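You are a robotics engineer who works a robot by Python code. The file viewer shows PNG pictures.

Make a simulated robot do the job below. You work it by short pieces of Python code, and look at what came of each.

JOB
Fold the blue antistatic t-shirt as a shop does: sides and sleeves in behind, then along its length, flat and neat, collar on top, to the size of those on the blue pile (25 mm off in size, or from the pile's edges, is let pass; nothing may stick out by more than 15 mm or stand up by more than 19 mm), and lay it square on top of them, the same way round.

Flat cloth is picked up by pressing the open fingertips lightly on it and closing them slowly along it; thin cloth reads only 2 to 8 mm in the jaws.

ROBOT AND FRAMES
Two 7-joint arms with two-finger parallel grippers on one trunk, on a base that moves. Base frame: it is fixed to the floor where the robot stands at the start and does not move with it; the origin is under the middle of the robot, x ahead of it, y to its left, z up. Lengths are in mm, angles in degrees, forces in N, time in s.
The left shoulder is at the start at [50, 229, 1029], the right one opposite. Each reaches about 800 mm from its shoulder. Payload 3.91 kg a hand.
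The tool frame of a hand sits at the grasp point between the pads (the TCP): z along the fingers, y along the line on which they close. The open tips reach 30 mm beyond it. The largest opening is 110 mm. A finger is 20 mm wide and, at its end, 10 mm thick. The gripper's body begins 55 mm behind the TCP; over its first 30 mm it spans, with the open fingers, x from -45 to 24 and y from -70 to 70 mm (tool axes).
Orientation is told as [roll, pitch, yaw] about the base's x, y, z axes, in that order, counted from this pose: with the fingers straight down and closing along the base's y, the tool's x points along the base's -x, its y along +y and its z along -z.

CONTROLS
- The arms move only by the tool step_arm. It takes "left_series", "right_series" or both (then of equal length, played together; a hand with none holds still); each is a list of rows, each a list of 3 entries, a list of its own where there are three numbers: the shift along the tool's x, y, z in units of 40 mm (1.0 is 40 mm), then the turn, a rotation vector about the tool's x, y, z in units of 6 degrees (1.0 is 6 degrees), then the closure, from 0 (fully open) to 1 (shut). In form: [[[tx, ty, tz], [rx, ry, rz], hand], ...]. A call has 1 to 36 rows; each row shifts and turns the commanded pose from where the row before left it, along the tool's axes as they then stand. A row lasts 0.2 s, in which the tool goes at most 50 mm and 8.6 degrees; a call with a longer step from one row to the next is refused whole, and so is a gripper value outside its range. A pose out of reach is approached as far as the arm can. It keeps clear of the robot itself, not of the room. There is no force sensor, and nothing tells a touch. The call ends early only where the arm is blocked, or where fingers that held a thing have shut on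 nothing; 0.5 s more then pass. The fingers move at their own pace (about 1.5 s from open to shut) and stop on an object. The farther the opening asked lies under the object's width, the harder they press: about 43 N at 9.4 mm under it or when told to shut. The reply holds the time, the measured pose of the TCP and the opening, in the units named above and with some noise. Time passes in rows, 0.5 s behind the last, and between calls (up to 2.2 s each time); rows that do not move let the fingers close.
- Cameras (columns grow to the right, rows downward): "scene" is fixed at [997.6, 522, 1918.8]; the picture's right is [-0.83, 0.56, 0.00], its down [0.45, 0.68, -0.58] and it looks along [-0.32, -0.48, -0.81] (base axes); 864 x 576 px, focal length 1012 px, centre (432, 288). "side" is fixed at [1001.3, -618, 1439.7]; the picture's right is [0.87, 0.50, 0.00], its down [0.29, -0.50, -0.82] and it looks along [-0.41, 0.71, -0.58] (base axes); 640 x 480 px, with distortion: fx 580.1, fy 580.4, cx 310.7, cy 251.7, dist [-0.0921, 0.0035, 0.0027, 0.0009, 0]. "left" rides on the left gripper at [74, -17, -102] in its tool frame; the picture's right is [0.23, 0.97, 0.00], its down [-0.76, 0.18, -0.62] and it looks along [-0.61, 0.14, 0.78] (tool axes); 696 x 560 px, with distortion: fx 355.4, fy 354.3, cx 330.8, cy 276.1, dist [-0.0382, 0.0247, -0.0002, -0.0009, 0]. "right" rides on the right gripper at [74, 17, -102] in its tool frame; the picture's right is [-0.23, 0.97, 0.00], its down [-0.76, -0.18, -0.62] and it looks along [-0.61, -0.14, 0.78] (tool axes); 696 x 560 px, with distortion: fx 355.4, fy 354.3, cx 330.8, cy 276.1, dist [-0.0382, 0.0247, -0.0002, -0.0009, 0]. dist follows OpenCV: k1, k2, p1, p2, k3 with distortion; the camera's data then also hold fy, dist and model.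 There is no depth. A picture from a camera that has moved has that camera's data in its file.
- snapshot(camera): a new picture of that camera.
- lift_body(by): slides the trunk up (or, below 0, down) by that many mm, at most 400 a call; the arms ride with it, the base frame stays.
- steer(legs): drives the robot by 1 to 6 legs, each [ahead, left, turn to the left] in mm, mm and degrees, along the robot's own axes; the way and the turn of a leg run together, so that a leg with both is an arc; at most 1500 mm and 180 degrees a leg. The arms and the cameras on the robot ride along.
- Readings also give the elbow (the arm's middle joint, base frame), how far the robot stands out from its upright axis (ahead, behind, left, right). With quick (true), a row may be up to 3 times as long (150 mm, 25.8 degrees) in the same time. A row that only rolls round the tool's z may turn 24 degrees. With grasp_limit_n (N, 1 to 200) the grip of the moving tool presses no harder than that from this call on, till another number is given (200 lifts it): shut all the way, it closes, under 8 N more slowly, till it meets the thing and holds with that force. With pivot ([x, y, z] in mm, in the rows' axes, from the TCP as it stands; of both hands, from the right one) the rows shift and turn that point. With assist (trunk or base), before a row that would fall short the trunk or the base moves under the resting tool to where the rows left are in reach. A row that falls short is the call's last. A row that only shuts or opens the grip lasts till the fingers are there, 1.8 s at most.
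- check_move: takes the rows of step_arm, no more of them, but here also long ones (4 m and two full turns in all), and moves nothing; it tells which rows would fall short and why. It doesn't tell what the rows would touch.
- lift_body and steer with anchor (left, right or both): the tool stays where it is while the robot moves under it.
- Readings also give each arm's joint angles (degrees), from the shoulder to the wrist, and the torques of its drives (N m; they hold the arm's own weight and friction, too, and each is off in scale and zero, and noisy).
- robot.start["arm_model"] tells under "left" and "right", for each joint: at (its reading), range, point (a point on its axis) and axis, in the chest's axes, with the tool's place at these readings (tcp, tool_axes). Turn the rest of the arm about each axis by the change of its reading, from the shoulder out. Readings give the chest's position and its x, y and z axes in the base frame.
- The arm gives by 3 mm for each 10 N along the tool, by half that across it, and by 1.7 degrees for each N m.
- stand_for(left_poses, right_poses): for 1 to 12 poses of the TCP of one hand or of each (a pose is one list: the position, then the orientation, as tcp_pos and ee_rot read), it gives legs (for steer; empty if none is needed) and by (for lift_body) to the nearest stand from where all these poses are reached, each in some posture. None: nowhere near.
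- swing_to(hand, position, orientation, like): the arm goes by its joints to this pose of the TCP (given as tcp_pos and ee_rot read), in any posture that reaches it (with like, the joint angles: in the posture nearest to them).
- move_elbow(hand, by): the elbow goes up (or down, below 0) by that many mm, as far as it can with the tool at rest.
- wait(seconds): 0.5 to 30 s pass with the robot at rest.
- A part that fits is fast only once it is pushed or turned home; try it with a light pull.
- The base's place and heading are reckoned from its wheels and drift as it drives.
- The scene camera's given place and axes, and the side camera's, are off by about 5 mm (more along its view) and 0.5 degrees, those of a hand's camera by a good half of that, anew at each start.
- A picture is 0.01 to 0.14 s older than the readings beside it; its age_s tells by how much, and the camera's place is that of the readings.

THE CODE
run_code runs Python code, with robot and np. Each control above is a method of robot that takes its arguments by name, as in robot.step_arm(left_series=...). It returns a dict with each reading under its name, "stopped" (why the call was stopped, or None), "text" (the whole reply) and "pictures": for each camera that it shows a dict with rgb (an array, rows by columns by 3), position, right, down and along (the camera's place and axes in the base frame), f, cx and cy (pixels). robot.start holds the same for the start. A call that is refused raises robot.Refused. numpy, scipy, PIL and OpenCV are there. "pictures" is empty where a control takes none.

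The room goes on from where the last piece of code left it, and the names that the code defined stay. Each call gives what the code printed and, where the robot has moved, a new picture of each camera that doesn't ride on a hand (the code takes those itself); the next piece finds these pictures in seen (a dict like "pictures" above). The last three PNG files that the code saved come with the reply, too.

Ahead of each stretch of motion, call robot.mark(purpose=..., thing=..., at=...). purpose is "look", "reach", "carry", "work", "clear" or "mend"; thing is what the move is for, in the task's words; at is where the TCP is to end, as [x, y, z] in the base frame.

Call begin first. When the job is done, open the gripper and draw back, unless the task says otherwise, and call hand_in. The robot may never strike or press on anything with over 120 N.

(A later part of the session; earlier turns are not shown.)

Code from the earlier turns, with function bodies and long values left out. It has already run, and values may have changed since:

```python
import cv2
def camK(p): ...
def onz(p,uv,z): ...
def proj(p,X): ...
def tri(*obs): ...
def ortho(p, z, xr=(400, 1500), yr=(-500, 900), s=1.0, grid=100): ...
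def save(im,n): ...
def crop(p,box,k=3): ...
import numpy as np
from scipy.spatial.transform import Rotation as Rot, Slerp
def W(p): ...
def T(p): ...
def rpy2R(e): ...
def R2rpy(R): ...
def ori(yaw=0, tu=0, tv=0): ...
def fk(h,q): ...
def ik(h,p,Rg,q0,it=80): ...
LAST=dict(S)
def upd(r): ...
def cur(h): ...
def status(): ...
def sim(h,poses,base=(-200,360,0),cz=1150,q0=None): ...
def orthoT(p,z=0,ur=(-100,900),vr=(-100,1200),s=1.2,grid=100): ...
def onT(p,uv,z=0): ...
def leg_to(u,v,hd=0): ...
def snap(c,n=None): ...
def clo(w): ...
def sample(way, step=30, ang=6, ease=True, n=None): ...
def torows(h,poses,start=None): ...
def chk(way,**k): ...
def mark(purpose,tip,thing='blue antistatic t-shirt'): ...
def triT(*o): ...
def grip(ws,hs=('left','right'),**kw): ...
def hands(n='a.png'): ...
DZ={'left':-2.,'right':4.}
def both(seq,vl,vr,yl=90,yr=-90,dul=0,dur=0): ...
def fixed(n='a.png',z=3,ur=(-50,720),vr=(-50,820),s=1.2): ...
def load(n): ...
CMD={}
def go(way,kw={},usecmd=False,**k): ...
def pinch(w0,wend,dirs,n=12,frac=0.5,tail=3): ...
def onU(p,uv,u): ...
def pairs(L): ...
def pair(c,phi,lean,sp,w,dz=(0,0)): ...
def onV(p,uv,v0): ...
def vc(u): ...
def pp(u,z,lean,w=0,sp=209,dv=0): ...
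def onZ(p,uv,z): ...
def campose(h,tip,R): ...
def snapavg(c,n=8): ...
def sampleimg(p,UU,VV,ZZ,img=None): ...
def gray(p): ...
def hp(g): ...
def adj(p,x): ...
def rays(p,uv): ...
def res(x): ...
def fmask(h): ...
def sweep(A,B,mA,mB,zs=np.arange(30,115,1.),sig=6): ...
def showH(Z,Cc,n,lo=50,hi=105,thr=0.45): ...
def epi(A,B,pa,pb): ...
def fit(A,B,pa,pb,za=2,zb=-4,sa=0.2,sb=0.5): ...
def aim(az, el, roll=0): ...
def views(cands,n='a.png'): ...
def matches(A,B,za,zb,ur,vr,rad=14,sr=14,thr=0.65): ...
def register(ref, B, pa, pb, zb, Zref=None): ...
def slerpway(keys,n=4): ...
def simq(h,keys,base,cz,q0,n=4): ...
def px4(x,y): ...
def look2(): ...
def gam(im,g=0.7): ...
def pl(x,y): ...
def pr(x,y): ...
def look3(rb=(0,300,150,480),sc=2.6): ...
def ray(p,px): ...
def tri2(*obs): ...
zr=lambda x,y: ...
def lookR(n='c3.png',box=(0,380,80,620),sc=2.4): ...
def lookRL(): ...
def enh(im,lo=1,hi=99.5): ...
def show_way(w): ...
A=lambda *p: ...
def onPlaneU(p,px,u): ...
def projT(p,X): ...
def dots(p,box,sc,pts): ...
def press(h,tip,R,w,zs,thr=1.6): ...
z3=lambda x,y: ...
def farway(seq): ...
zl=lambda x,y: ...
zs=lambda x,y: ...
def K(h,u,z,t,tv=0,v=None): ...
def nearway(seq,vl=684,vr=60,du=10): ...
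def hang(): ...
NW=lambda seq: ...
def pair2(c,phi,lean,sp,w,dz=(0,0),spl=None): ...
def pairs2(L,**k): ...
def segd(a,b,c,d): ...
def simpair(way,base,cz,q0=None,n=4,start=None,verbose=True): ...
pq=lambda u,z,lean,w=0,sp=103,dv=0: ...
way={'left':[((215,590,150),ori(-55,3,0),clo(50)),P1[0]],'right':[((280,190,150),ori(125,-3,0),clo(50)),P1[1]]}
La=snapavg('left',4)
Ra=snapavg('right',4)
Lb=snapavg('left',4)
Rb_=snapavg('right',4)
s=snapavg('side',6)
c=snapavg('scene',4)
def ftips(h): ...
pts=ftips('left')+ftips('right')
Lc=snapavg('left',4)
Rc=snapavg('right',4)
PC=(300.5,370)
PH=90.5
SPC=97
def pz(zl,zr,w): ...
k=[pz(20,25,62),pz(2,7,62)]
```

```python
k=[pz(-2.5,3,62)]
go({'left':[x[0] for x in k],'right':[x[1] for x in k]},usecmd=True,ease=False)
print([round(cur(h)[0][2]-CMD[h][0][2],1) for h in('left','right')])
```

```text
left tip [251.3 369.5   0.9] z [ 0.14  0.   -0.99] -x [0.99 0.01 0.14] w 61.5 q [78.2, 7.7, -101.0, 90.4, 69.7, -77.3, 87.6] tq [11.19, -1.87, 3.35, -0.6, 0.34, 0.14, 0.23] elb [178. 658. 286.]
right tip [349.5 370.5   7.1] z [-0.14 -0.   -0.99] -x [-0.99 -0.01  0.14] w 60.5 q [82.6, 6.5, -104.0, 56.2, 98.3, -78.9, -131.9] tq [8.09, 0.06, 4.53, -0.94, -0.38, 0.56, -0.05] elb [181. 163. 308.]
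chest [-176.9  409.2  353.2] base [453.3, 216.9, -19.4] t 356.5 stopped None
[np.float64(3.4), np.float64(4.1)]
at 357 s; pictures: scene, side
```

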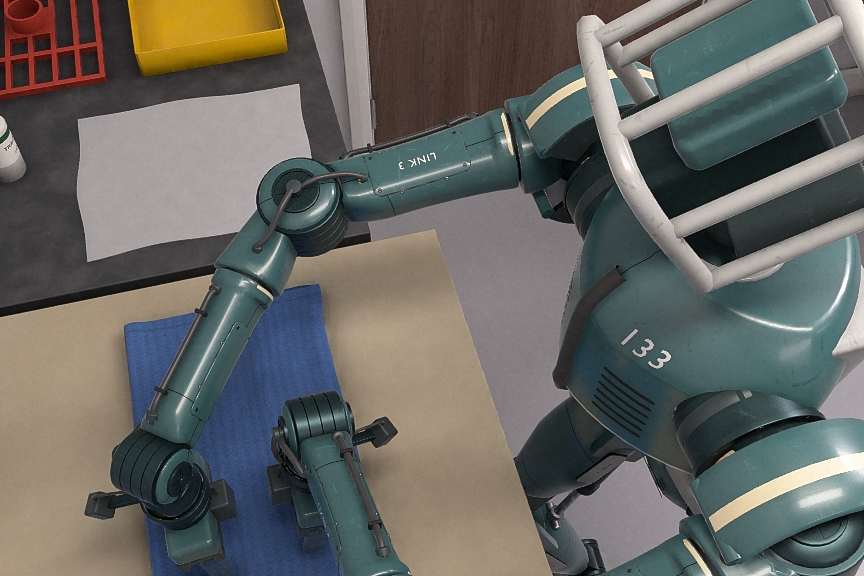

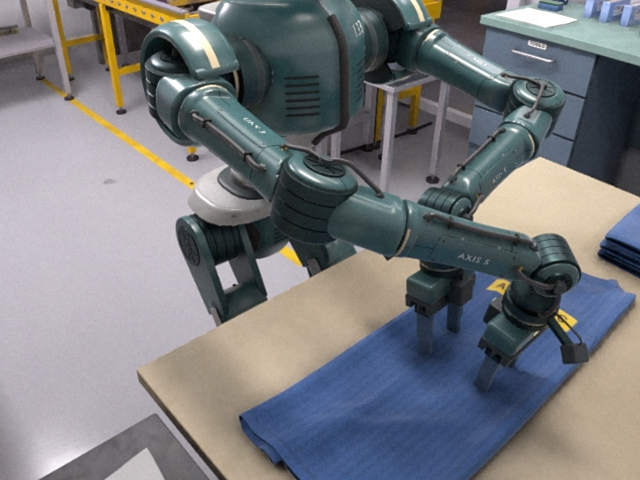

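```python
grip([55,48,41,34,27,20,12,0])
a,b=hands('a.png'); s=snapavg('side',4)
save(gam(cv2.resize(s['rgb'][220:480,220:640],None,fx=3,fy=3,interpolation=cv2.INTER_CUBIC)),'b.png')
```

```text
left tip [251.4 369.    1. ] z [ 0.14 -0.   -0.99] -x [0.99 0.01 0.14] w 7.2 q [78.1, 7.8, -100.8, 90.4, 69.7, -77.2, 87.4] tq [10.93, -1.42, 3.55, -0.38, 0.15, 0.24, 0.21] elb [178. 660. 285.]
right tip [349.5 371.9   7.6] z [-0.14  0.   -0.99] -x [-0.99 -0.01  0.14] w 7.5 q [82.5, 6.7, -103.6, 56.5, 98.1, -78.7, -131.7] tq [8.19, 0.74, 2.94, -0.74, -0.53, -0.04, 0.02] elb [181. 162. 308.]
chest [-176.8  409.5  352.8] base [453.4, 216.9, -19.4] t 364.5 stopped None
at 365 s; pictures: scene, side, a.png, b.png
```

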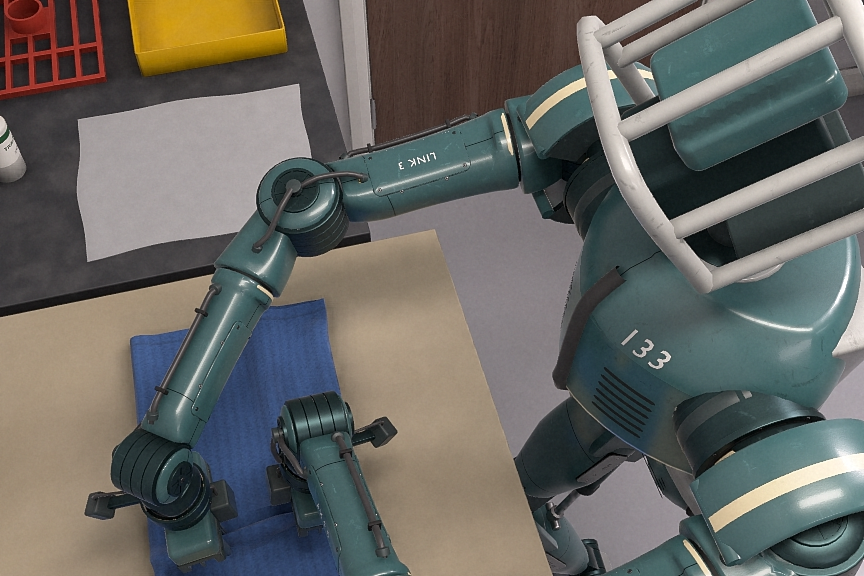

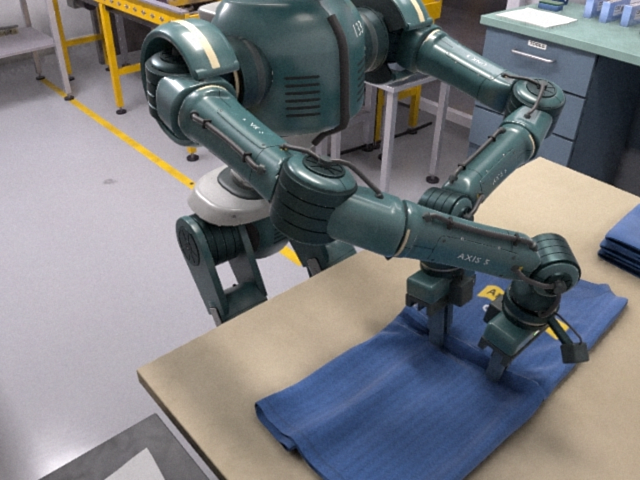

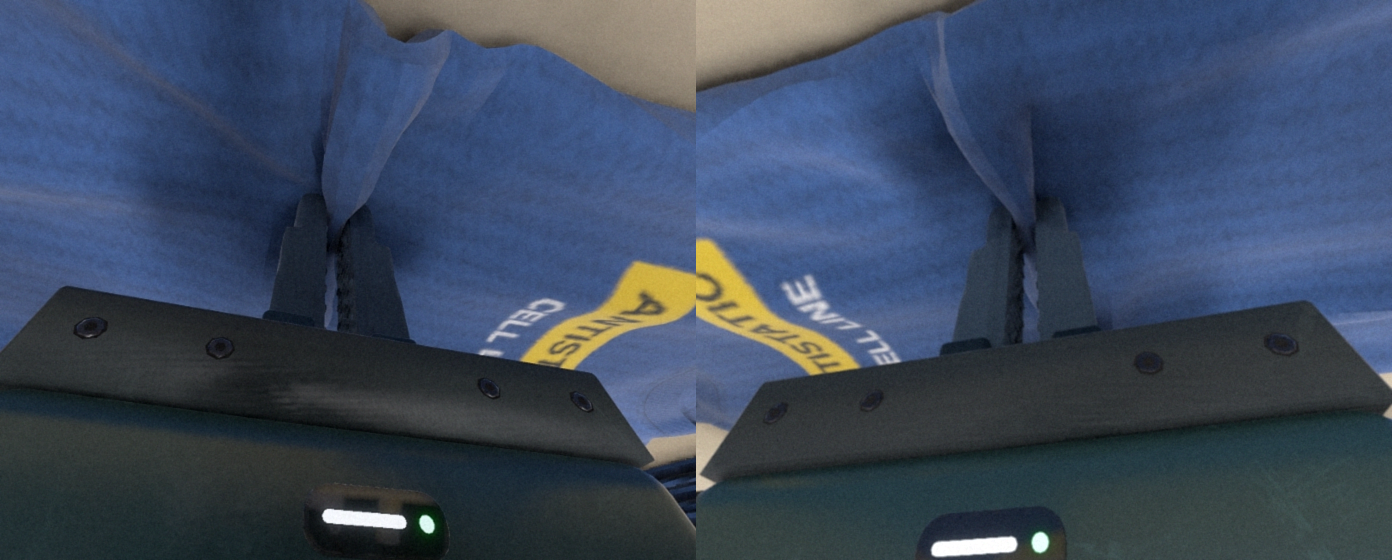

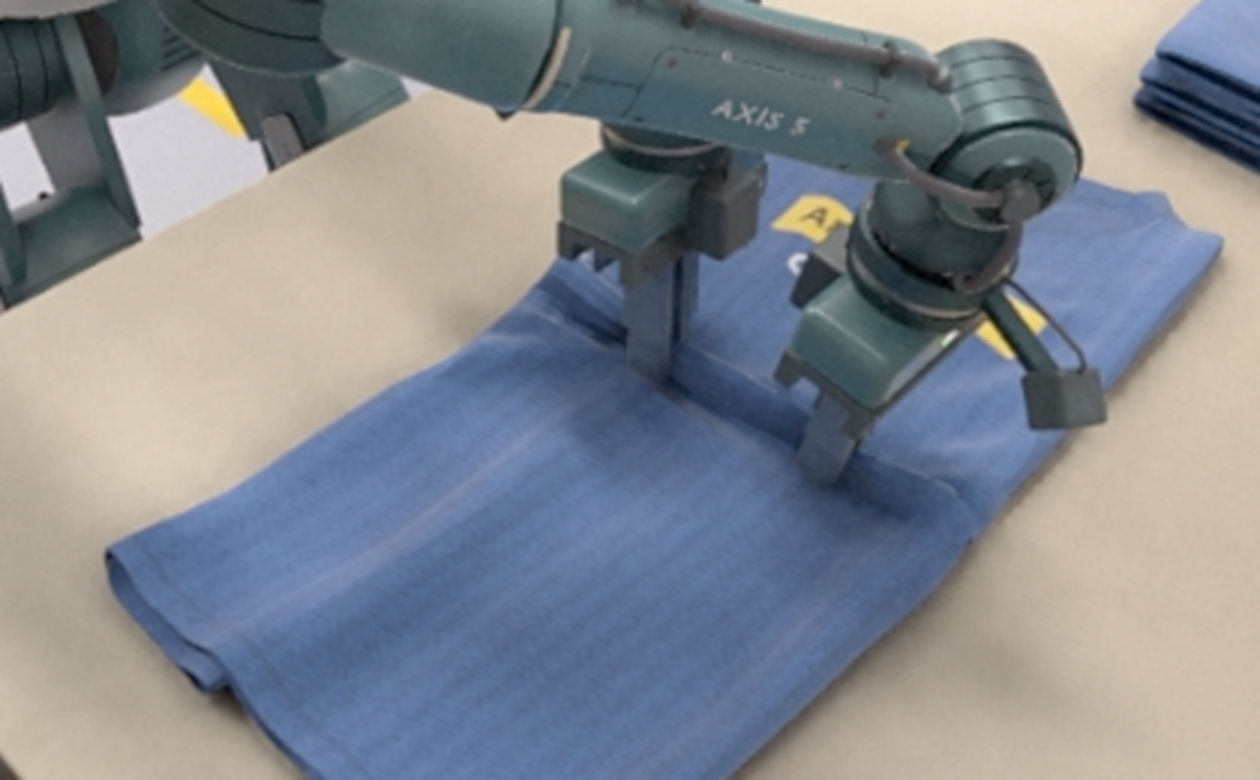

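```python
mark('work',(300,370,400))
r=upd(robot.lift_body(by=130)); status()
a,b=hands('a.png'); s=snapavg('side',4)
save(gam(cv2.resize(s['rgb'][180:480,220:640],None,fx=3,fy=3,interpolation=cv2.INTER_CUBIC)),'b.png')
```

```text
left tip [252.  369.1 125.7] z [ 0.14 -0.   -0.99] -x [0.99 0.01 0.14] w 6.9 q [78.8, 7.6, -101.9, 90.3, 70.5, -76.2, 87.6] tq [14.54, -0.91, 6.12, 0.0, -0.04, -0.03, 0.22] elb [179. 659. 416.]
right tip [349.  370.4 131.4] z [-0.14 -0.   -0.99] -x [-0.99 -0.01  0.14] w 7.2 q [83.3, 6.4, -105.9, 56.6, 99.9, -77.8, -131.7] tq [12.12, 0.41, 7.93, -0.15, 0.14, -0.21, 0.03] elb [181. 163. 438.]
chest [-174.9  409.2  479.7] base [453.4, 216.9, -19.4] t 366.7 stopped None
at 367 s; pictures: scene, side, a.png, b.png
```

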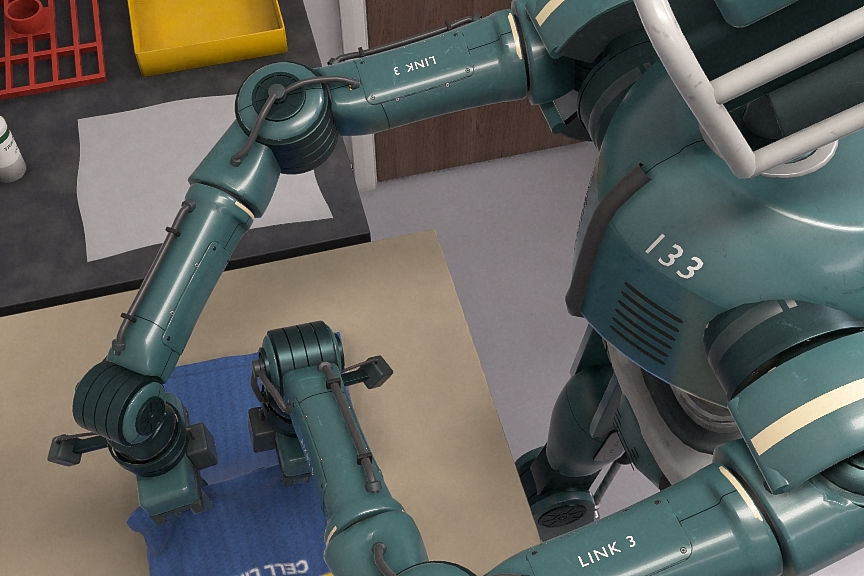

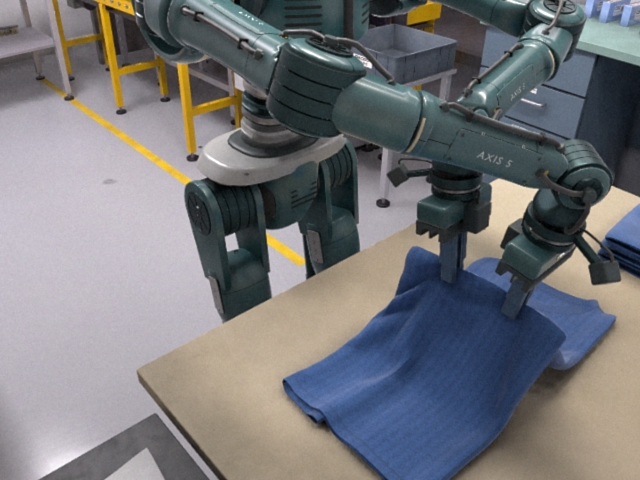

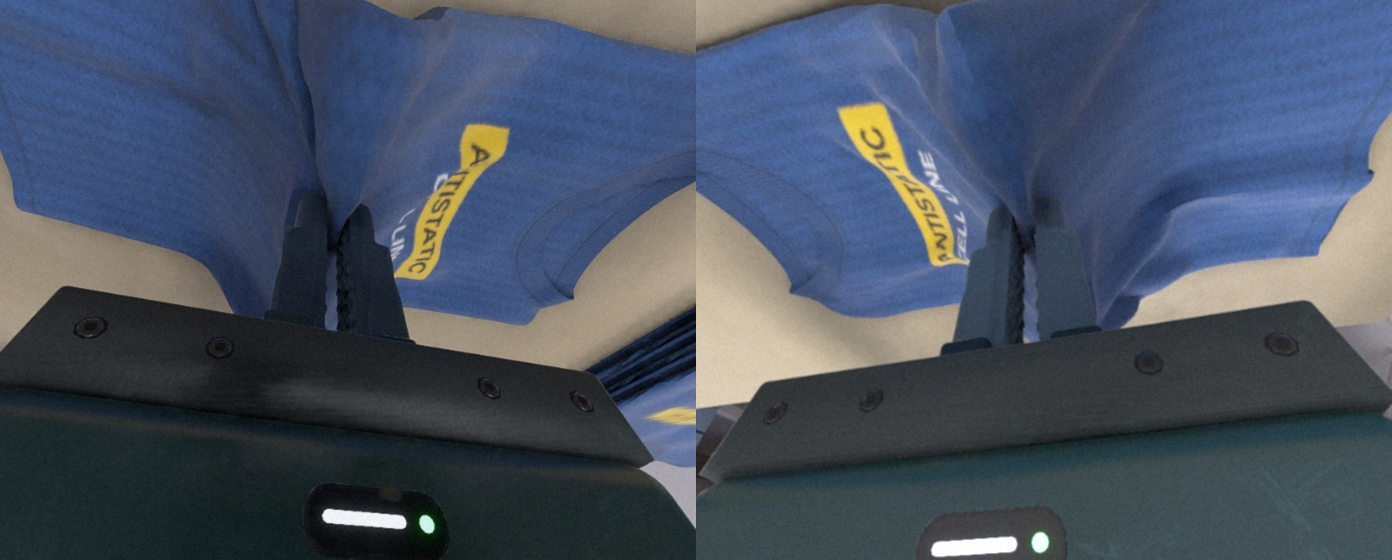

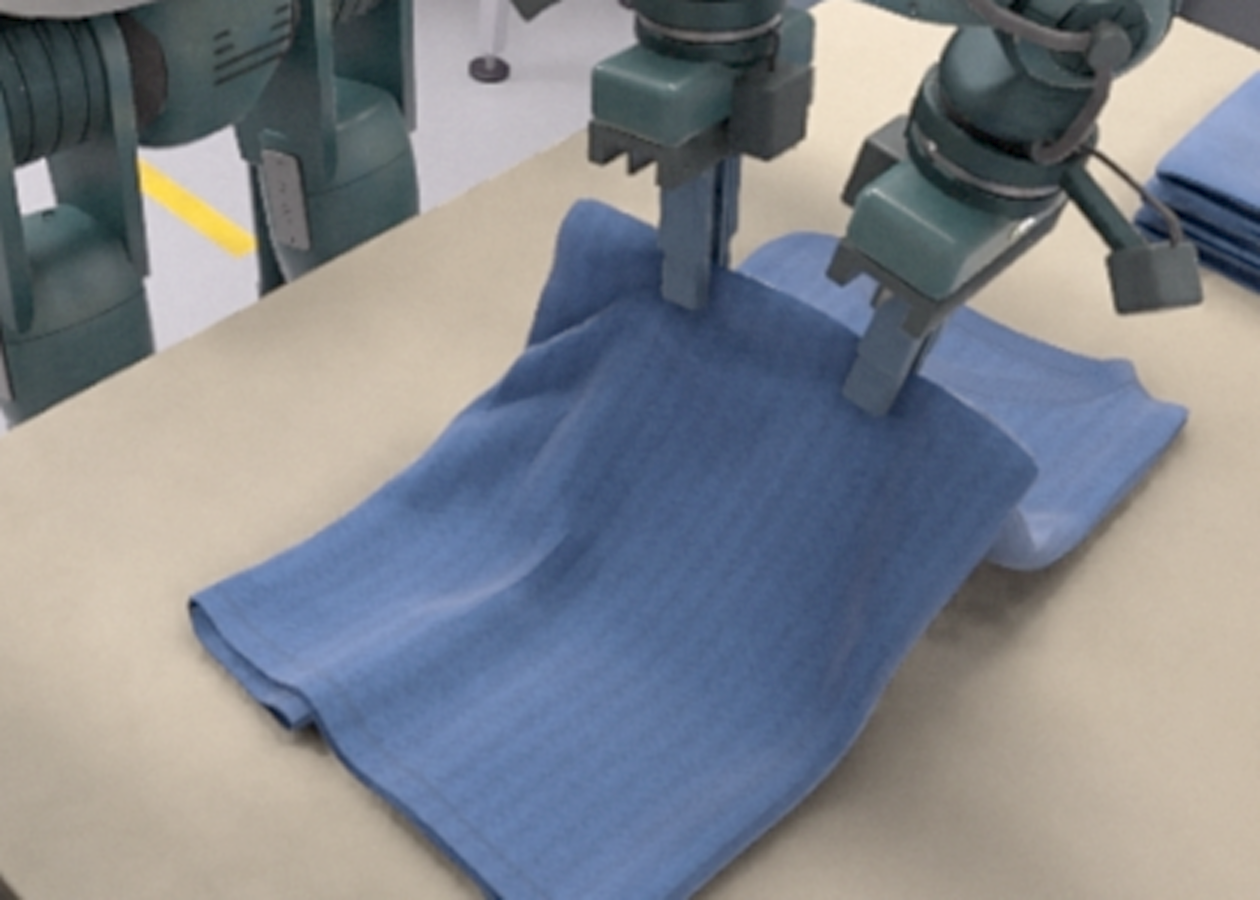

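```python
way=pairs2([((PC[0],PC[1],240),PH,0,SPC,0),((PC[0],PC[1],380),PH,0,SPC,0)])
chk(way,step=22)
go(way,step=22)
a,b=hands('a.png'); s=snapavg('side',5)
save(gam(cv2.resize(s['rgb'][60:440,340:640],None,fx=3,fy=3,interpolation=cv2.INTER_CUBIC)),'b.png')
```

```text
13 rows: every row is in reach
left tip [251.8 369.3 379.2] z [ 0.14 -0.   -0.99] -x [0.99 0.01 0.14] w 6.9 q [101.4, 8.4, -81.9, 92.1, 93.6, -98.4, 84.9] tq [14.19, -0.3, 6.03, -2.08, 0.13, 0.02, 0.21] elb [179. 663. 545.]
right tip [349.2 369.6 384.6] z [-0.14  0.   -0.99] -x [-0.99 -0.01  0.14] w 7.2 q [105.3, 8.0, -93.7, 57.6, 110.0, -101.9, -129.9] tq [12.07, 0.74, 7.98, -2.19, -0.24, 0.17, 0.02] elb [173. 155. 562.]
chest [-175.4  409.2  481.7] base [453.4, 216.9, -19.4] t 369.9 stopped None
at 371 s; pictures: scene, side, a.png, b.png
```

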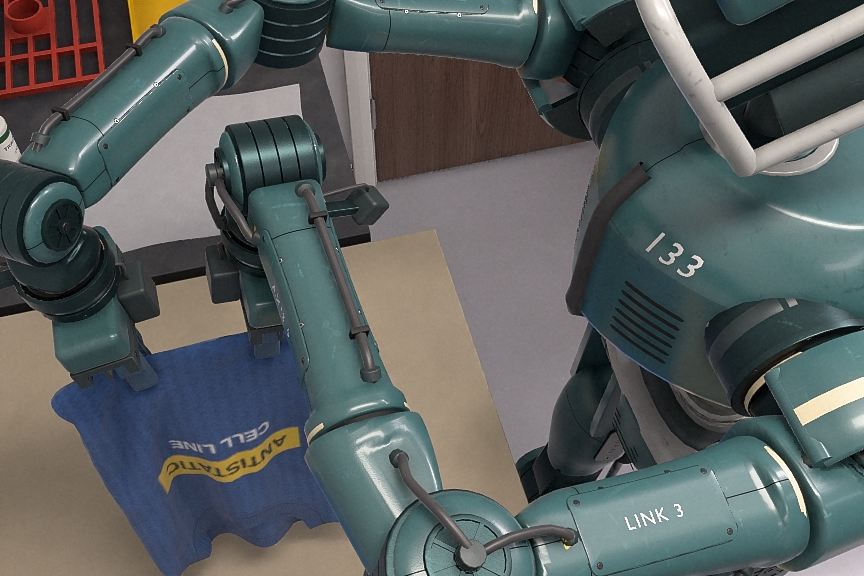

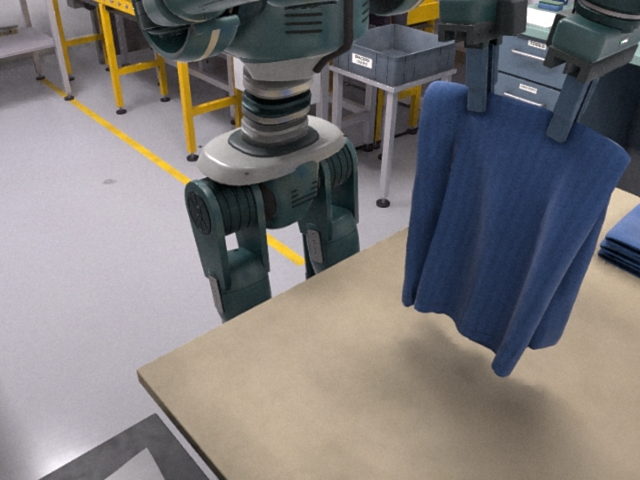

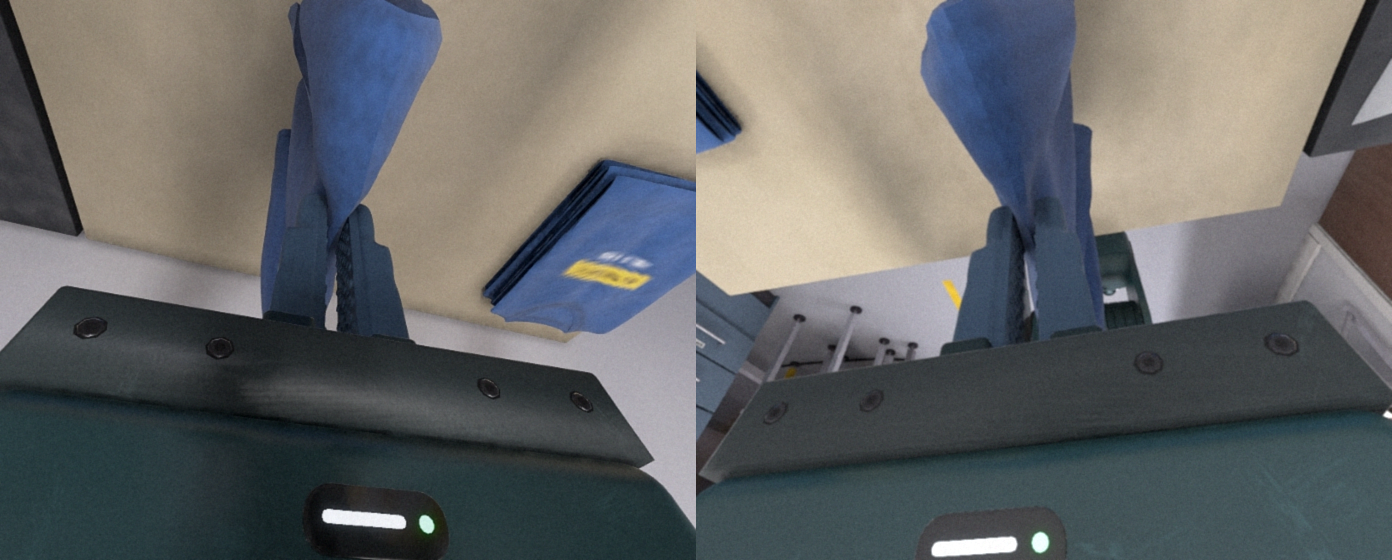

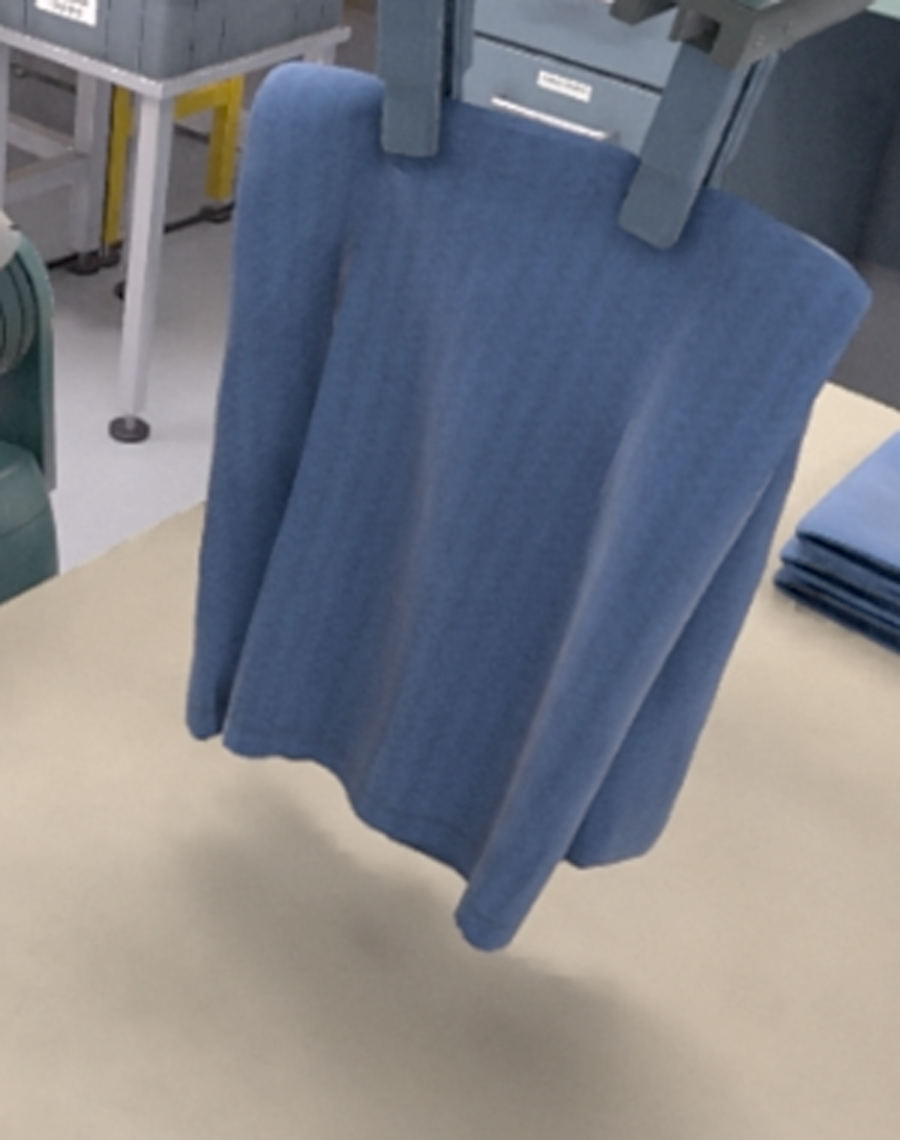

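```python
def planeV(p,v0,ur=(100,520),zr=(-10,450),s=0.7):
    us=np.arange(ur[0],ur[1],s); zs=np.arange(zr[1],zr[0],-s)
    U,Z=np.meshgrid(us,zs); uv=proj(p,W(np.stack([U.ravel(),np.full(U.size,v0),Z.ravel()],1))).astype(np.float32)
    im=np.ascontiguousarray(gam(cv2.remap(p['rgb'],uv[:,0].reshape(U.shape),uv[:,1].reshape(U.shape),cv2.INTER_CUBIC)))
    for z in range(0,zr[1],50):
        y=int((zr[1]-z)/s); cv2.line(im,(0,y),(im.shape[1],y),(255,255,255),1); cv2.putText(im,str(z),(2,y-3),0,0.45,(255,0,0),1)
    for u in range(ur[0],ur[1],50):
        x=int((u-ur[0])/s); cv2.line(im,(x,0),(x,im.shape[0]),(255,255,255),1); cv2.putText(im,str(u),(x+2,12),0,0.45,(255,0,0),1)
    return im
s=snapavg('side',6); c=snapavg('scene',6)
save(np.hstack([planeV(s,380),planeV(c,400)]),'a.png')
save(gam(cv2.resize(c['rgb'][300:576,20:380],None,fx=3.5,fy=3.5,interpolation=cv2.INTER_CUBIC)),'b.png')
Lh=snapavg('left',6); Rh=snapavg('right',6)
save(np.hstack([gam(orthoT(Lh,50,(250,760),(700,1120),0.7,50)),gam(orthoT(Lh,0,(250,760),(700,1120),0.7,50))]),'c.png')
```

```text
at 371 s; pictures: a.png, b.png, c.png
```

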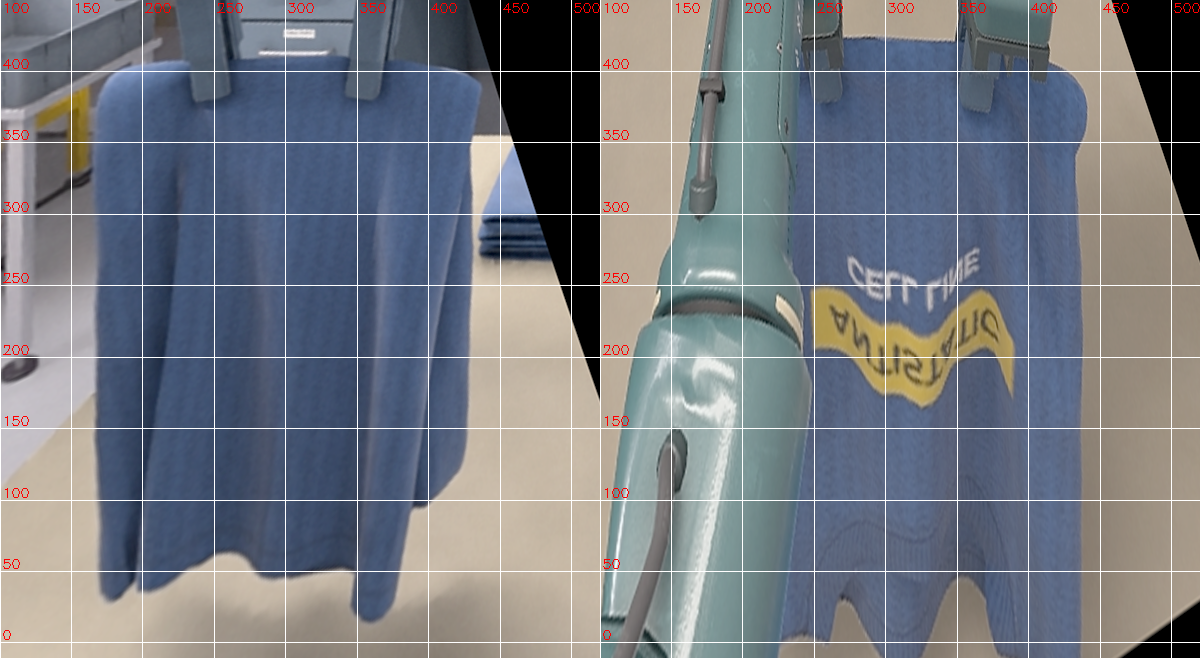

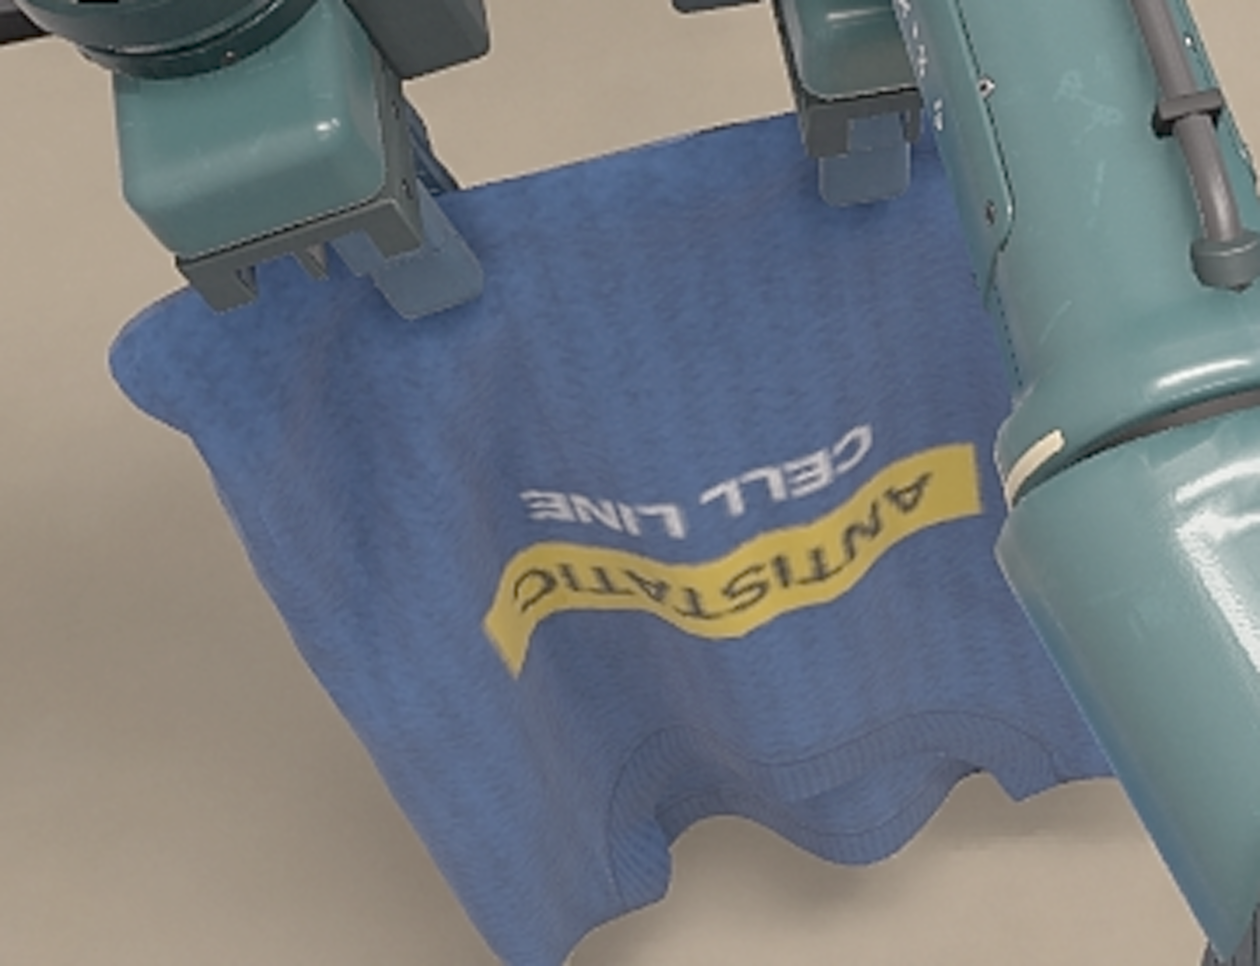

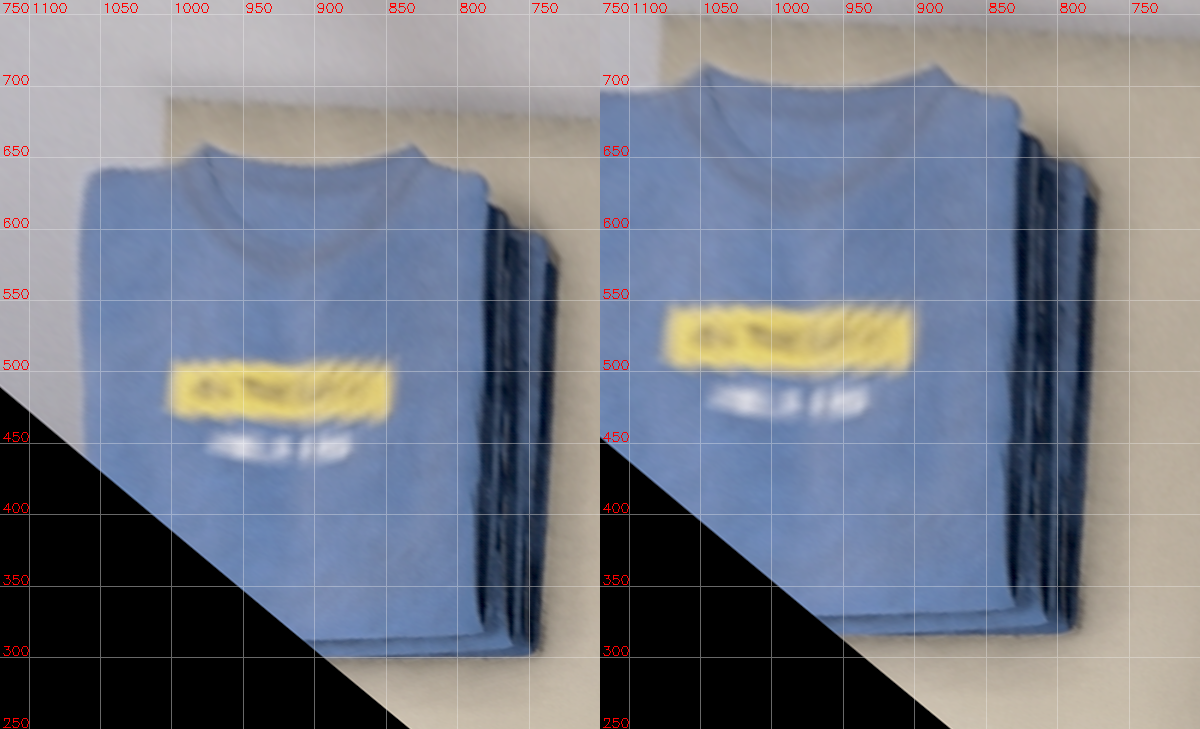

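```python
from scipy.spatial import cKDTree
def boxpts(x,y,z,d=5):
    g=np.stack(np.meshgrid(np.linspace(*x,int((x[1]-x[0])/d)+2),np.linspace(*y,int((y[1]-y[0])/d)+2),np.linspace(*z,int((z[1]-z[0])/d)+2)),-1).reshape(-1,3); return g
cyl=boxpts((-45,45),(-45,45),(-165,-110)); cyl=cyl[np.hypot(cyl[:,0],cyl[:,1])<=45]
sph=boxpts((-58,58),(-58,58),(-248,-132)); sph=sph[np.linalg.norm(sph-[0,0,-190],axis=1)<=58]
GP=np.vstack([boxpts((-24,24),(-70,70),(-112,-55)),boxpts((-45,-20),(-26,26),(-112,-55)),cyl,sph,boxpts((-10,10),(-30,30),(-55,30))])
def gap(P):
    X=[(GP-[0,0,30])@R.T+p for p,R,_ in P]; d,i=cKDTree(X[0]).query(X[1]); k=d.argmin(); return round(d[k]),GP[k].round().tolist()
def pair3(c,phi,lean,sp,w,dl=0,ys=0,stag=0,dz=(0,0)):
    Rz=Rot.from_euler('z',phi,degrees=True).as_matrix(); c=np.array(c,float); out=[]
    for h,sg in(('left',1),('right',-1)):
        R=Rz@Rot.from_euler('z',-sg*ys,degrees=True).as_matrix()@Rot.from_euler('x',sg*dl,degrees=True).as_matrix()@Rot.from_euler('y',-(lean+sg*stag),degrees=True).as_matrix()@ori(-90*sg,0,-8*sg)
        out.append((c+Rz@[0,sg*sp/2,0]+[0,0,DZ[h]+dz[0 if sg>0 else 1]],R,clo(w)))
    return tuple(out)
def pairs3(L):
    P=[pair3(*a) for a in L]; return {'left':[p[0] for p in P],'right':[p[1] for p in P]}
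print('now',gap(pair3((300,370,380),90.5,0,97,0)))
for lean in(30,45,60,72):
    for dl in(6,10,14):
        print(lean,dl,[(ys,gap(pair3((330,410,400),0,lean,100,0,dl,ys))[0]) for ys in(0,5,10,15)])
```

```text
now (32, [-45.0, 12.0, -55.0])
30 6 [(0, 8), (5, 21), (10, 26), (15, 31)]
30 10 [(0, 1), (5, 3), (10, 14), (15, 20)]
30 14 [(0, 0), (5, 0), (10, 0), (15, 9)]
45 6 [(0, 15), (5, 27), (10, 35), (15, 44)]
45 10 [(0, 1), (5, 16), (10, 25), (15, 34)]
45 14 [(0, 0), (5, 1), (10, 15), (15, 24)]
60 6 [(0, 21), (5, 33), (10, 45), (15, 58)]
60 10 [(0, 10), (5, 24), (10, 37), (15, 49)]
60 14 [(0, 2), (5, 17), (10, 28), (15, 41)]
72 6 [(0, 24), (5, 38), (10, 52), (15, 67)]
72 10 [(0, 18), (5, 32), (10, 46), (15, 61)]
72 14 [(0, 12), (5, 26), (10, 40), (15, 55)]
at 371 s; pictures: none, as the robot has not moved
```

```python
Lturn=[((312,388,392),55,6,97,0,0,0),((330,402,403),22,26,98,0,3,4),((350,410,410),0.8,50,100,0,10,8)]
way=pairs3(Lturn)
q,st,G=simpair(way,(-175,409,0),482)
o=sample(way,step=20,ang=5); print([gap((a,b))[0] for a,b in zip(o['left'],o['right'])])
print([round(float(np.linalg.norm(a[0]-b[0]))) for a,b in zip(o['left'],o['right'])])
chk(way,step=20,ang=5)
```

```text
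3 L [102  16 -81  95  92 -99  45] 0 R [106  18 -92  69 112 -93 -93] 0 clear 156 157 156 elb [172. 703. 547.] [164. 104. 565.]
7 L [104  21 -85 103  79 -96   6] 0 R [111  32 -95  98  96 -71 -51] 0 clear 151 152 150 elb [162. 730. 557.] [131.  32. 577.]
11 L [104  32 -91 117  55 -80 -15] 0 R [ 116   31 -103  117   60  -70  -12] 0 clear 157 158 156 elb [141. 784. 547.] [126.  37. 597.]
[31, 30, 29, 28, 28, 29, 30, 32, 30, 27, 26, 24, 24, 24, 24, 25, 26, 24, 23, 22, 22, 22, 23, 24, 25]
[97, 95, 94, 93, 93, 94, 95, 97, 96, 95, 94, 94, 94, 94, 95, 97, 98, 98, 97, 97, 98, 98, 99, 100, 100]
25 rows: every row is in reach
at 371 s; pictures: scene, side
```

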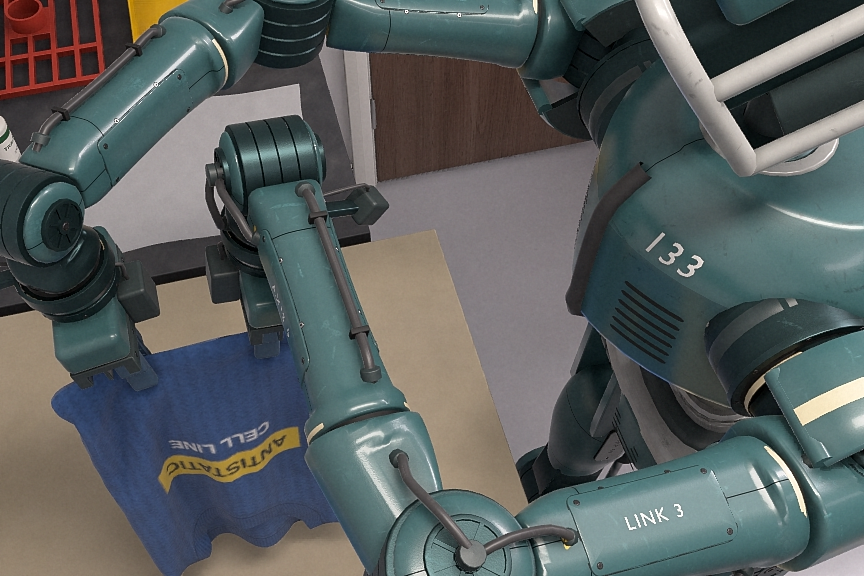

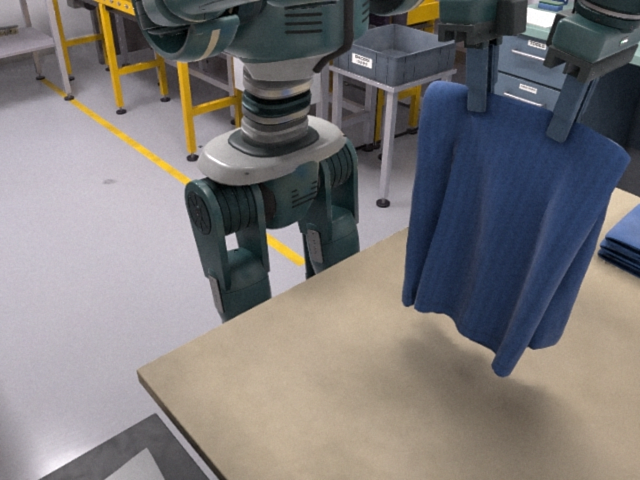

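```python
def dens(L,n=4):
    out=[]
    for a,b in zip(L[:-1],L[1:]):
        for t in np.linspace(0,1,n+1)[1:]:
            out.append(tuple(np.array(x,float)*(1-t)+np.array(y,float)*t for x,y in zip(a,b)))
    return out
mark('carry',(350,410,410))
way=pairs3(dens([((PC[0],PC[1],380),PH,0,SPC,0,0,0)]+Lturn))
go(way,step=20,ang=5)
a,b=hands('a.png'); s=snapavg('side',5)
save(gam(cv2.resize(s['rgb'][20:440,340:640],None,fx=3,fy=3,interpolation=cv2.INTER_CUBIC)),'b.png')
```

```text
left tip [348.2 461.  407.9] z [ 0.75 -0.12 -0.65] -x [-0.23 -0.97 -0.09] w 6.6 q [104.6, 32.0, -92.0, 117.7, 55.0, -79.7, -14.9] tq [13.28, 0.42, 5.99, -3.0, -0.94, -0.13, 0.23] elb [141. 784. 550.]
right tip [351.1 360.7 413.7] z [ 0.75  0.14 -0.65] -x [-0.26  0.96 -0.08] w 7.0 q [117.7, 30.1, -105.4, 116.6, 60.7, -67.9, -10.8] tq [9.29, 0.18, 9.25, -3.53, -1.0, -0.27, -0.14] elb [122.  40. 606.]
chest [-175.3  409.4  482. ] base [453.4, 216.9, -19.4] t 376.4 stopped None
at 378 s; pictures: scene, side, a.png, b.png
```

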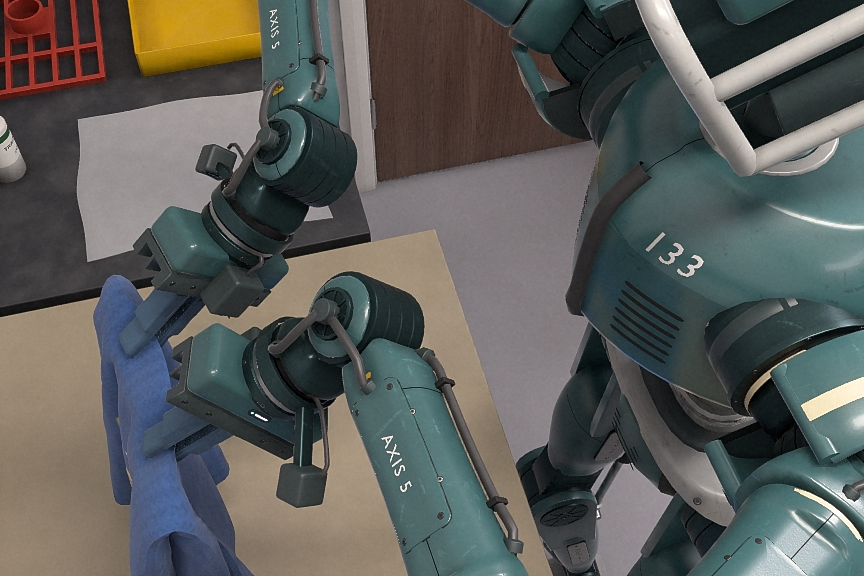

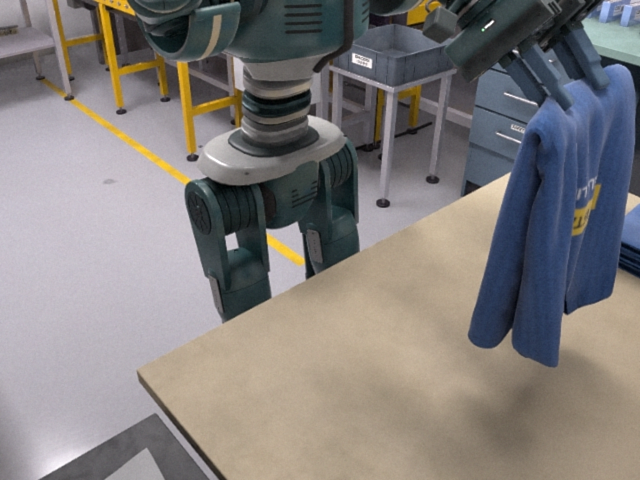

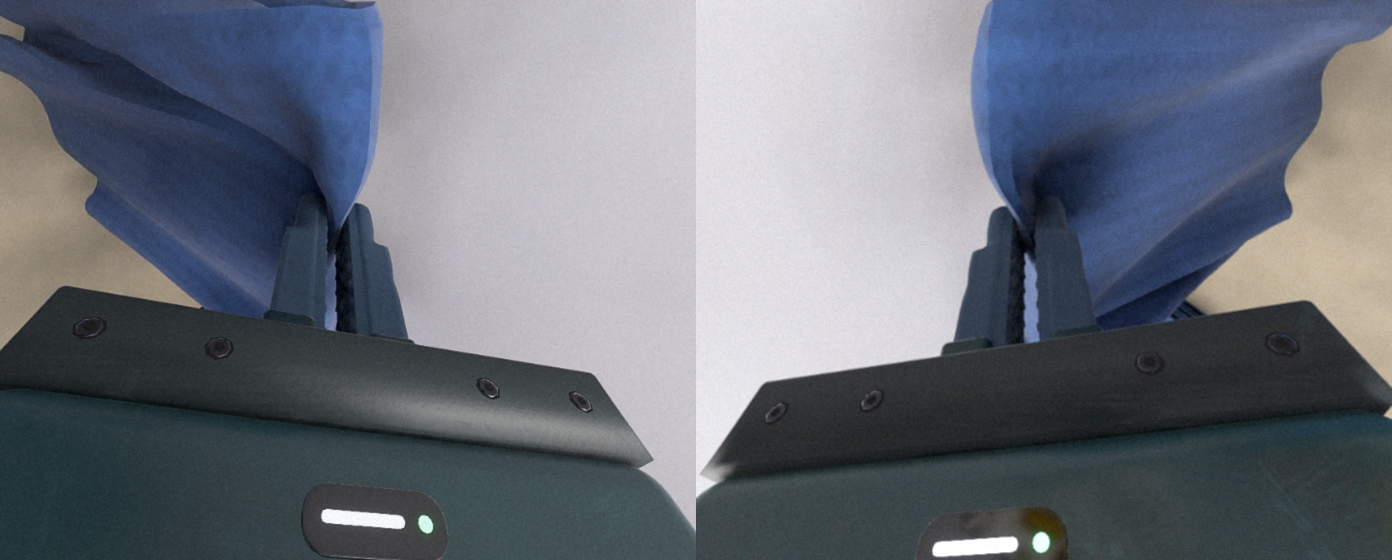

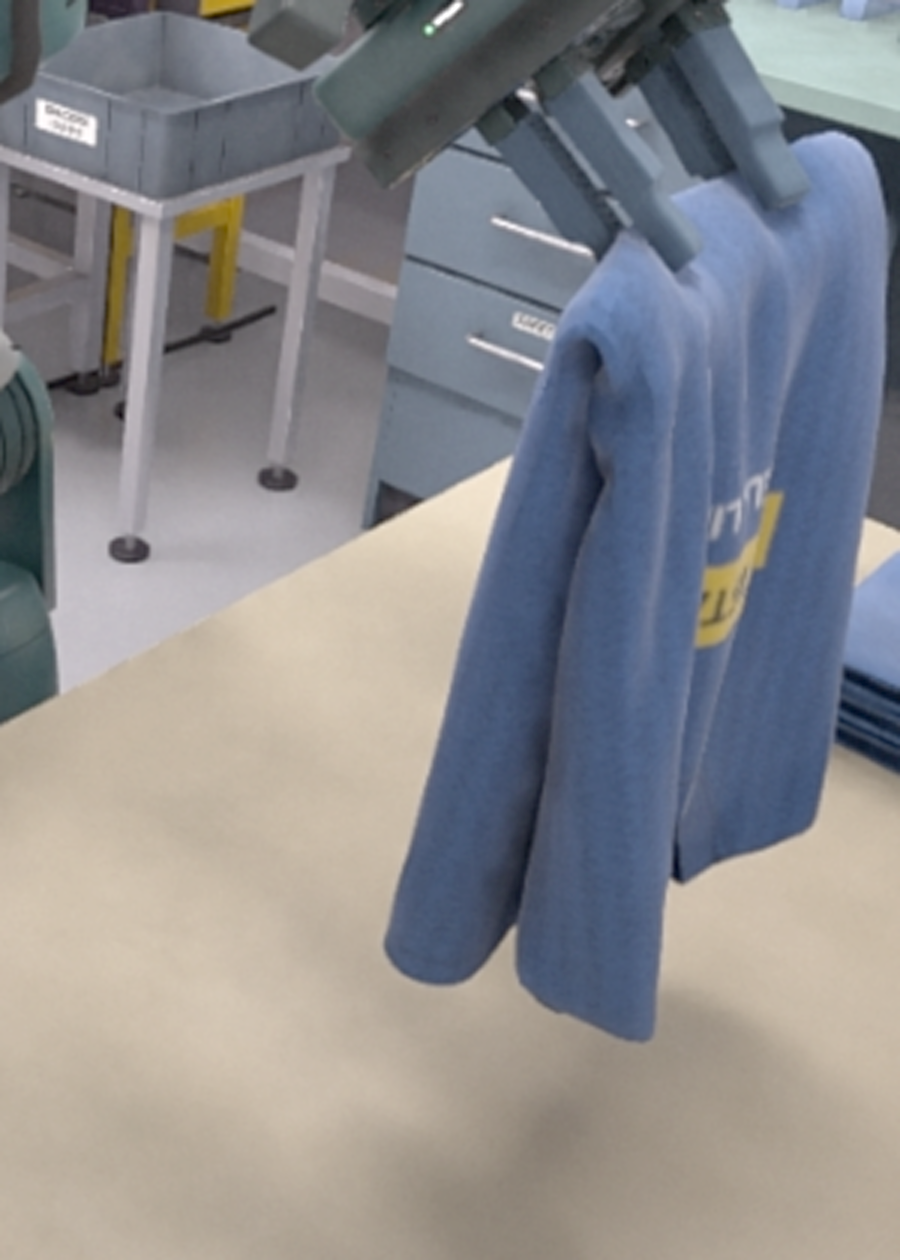

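```python
Lt=snapavg('left',5); Rt=snapavg('right',5); s=snapavg('side',5); c=snapavg('scene',5)
ims=[gam(orthoT(p,z,(230,470),(230,600),0.55,50)) for p,z in((Lt,108),(Rt,108),(s,90),(c,95))]
save(np.vstack([np.hstack(ims[:2]),np.hstack(ims[2:])]),'a.png')
```

```text
at 378 s; pictures: a.png
```

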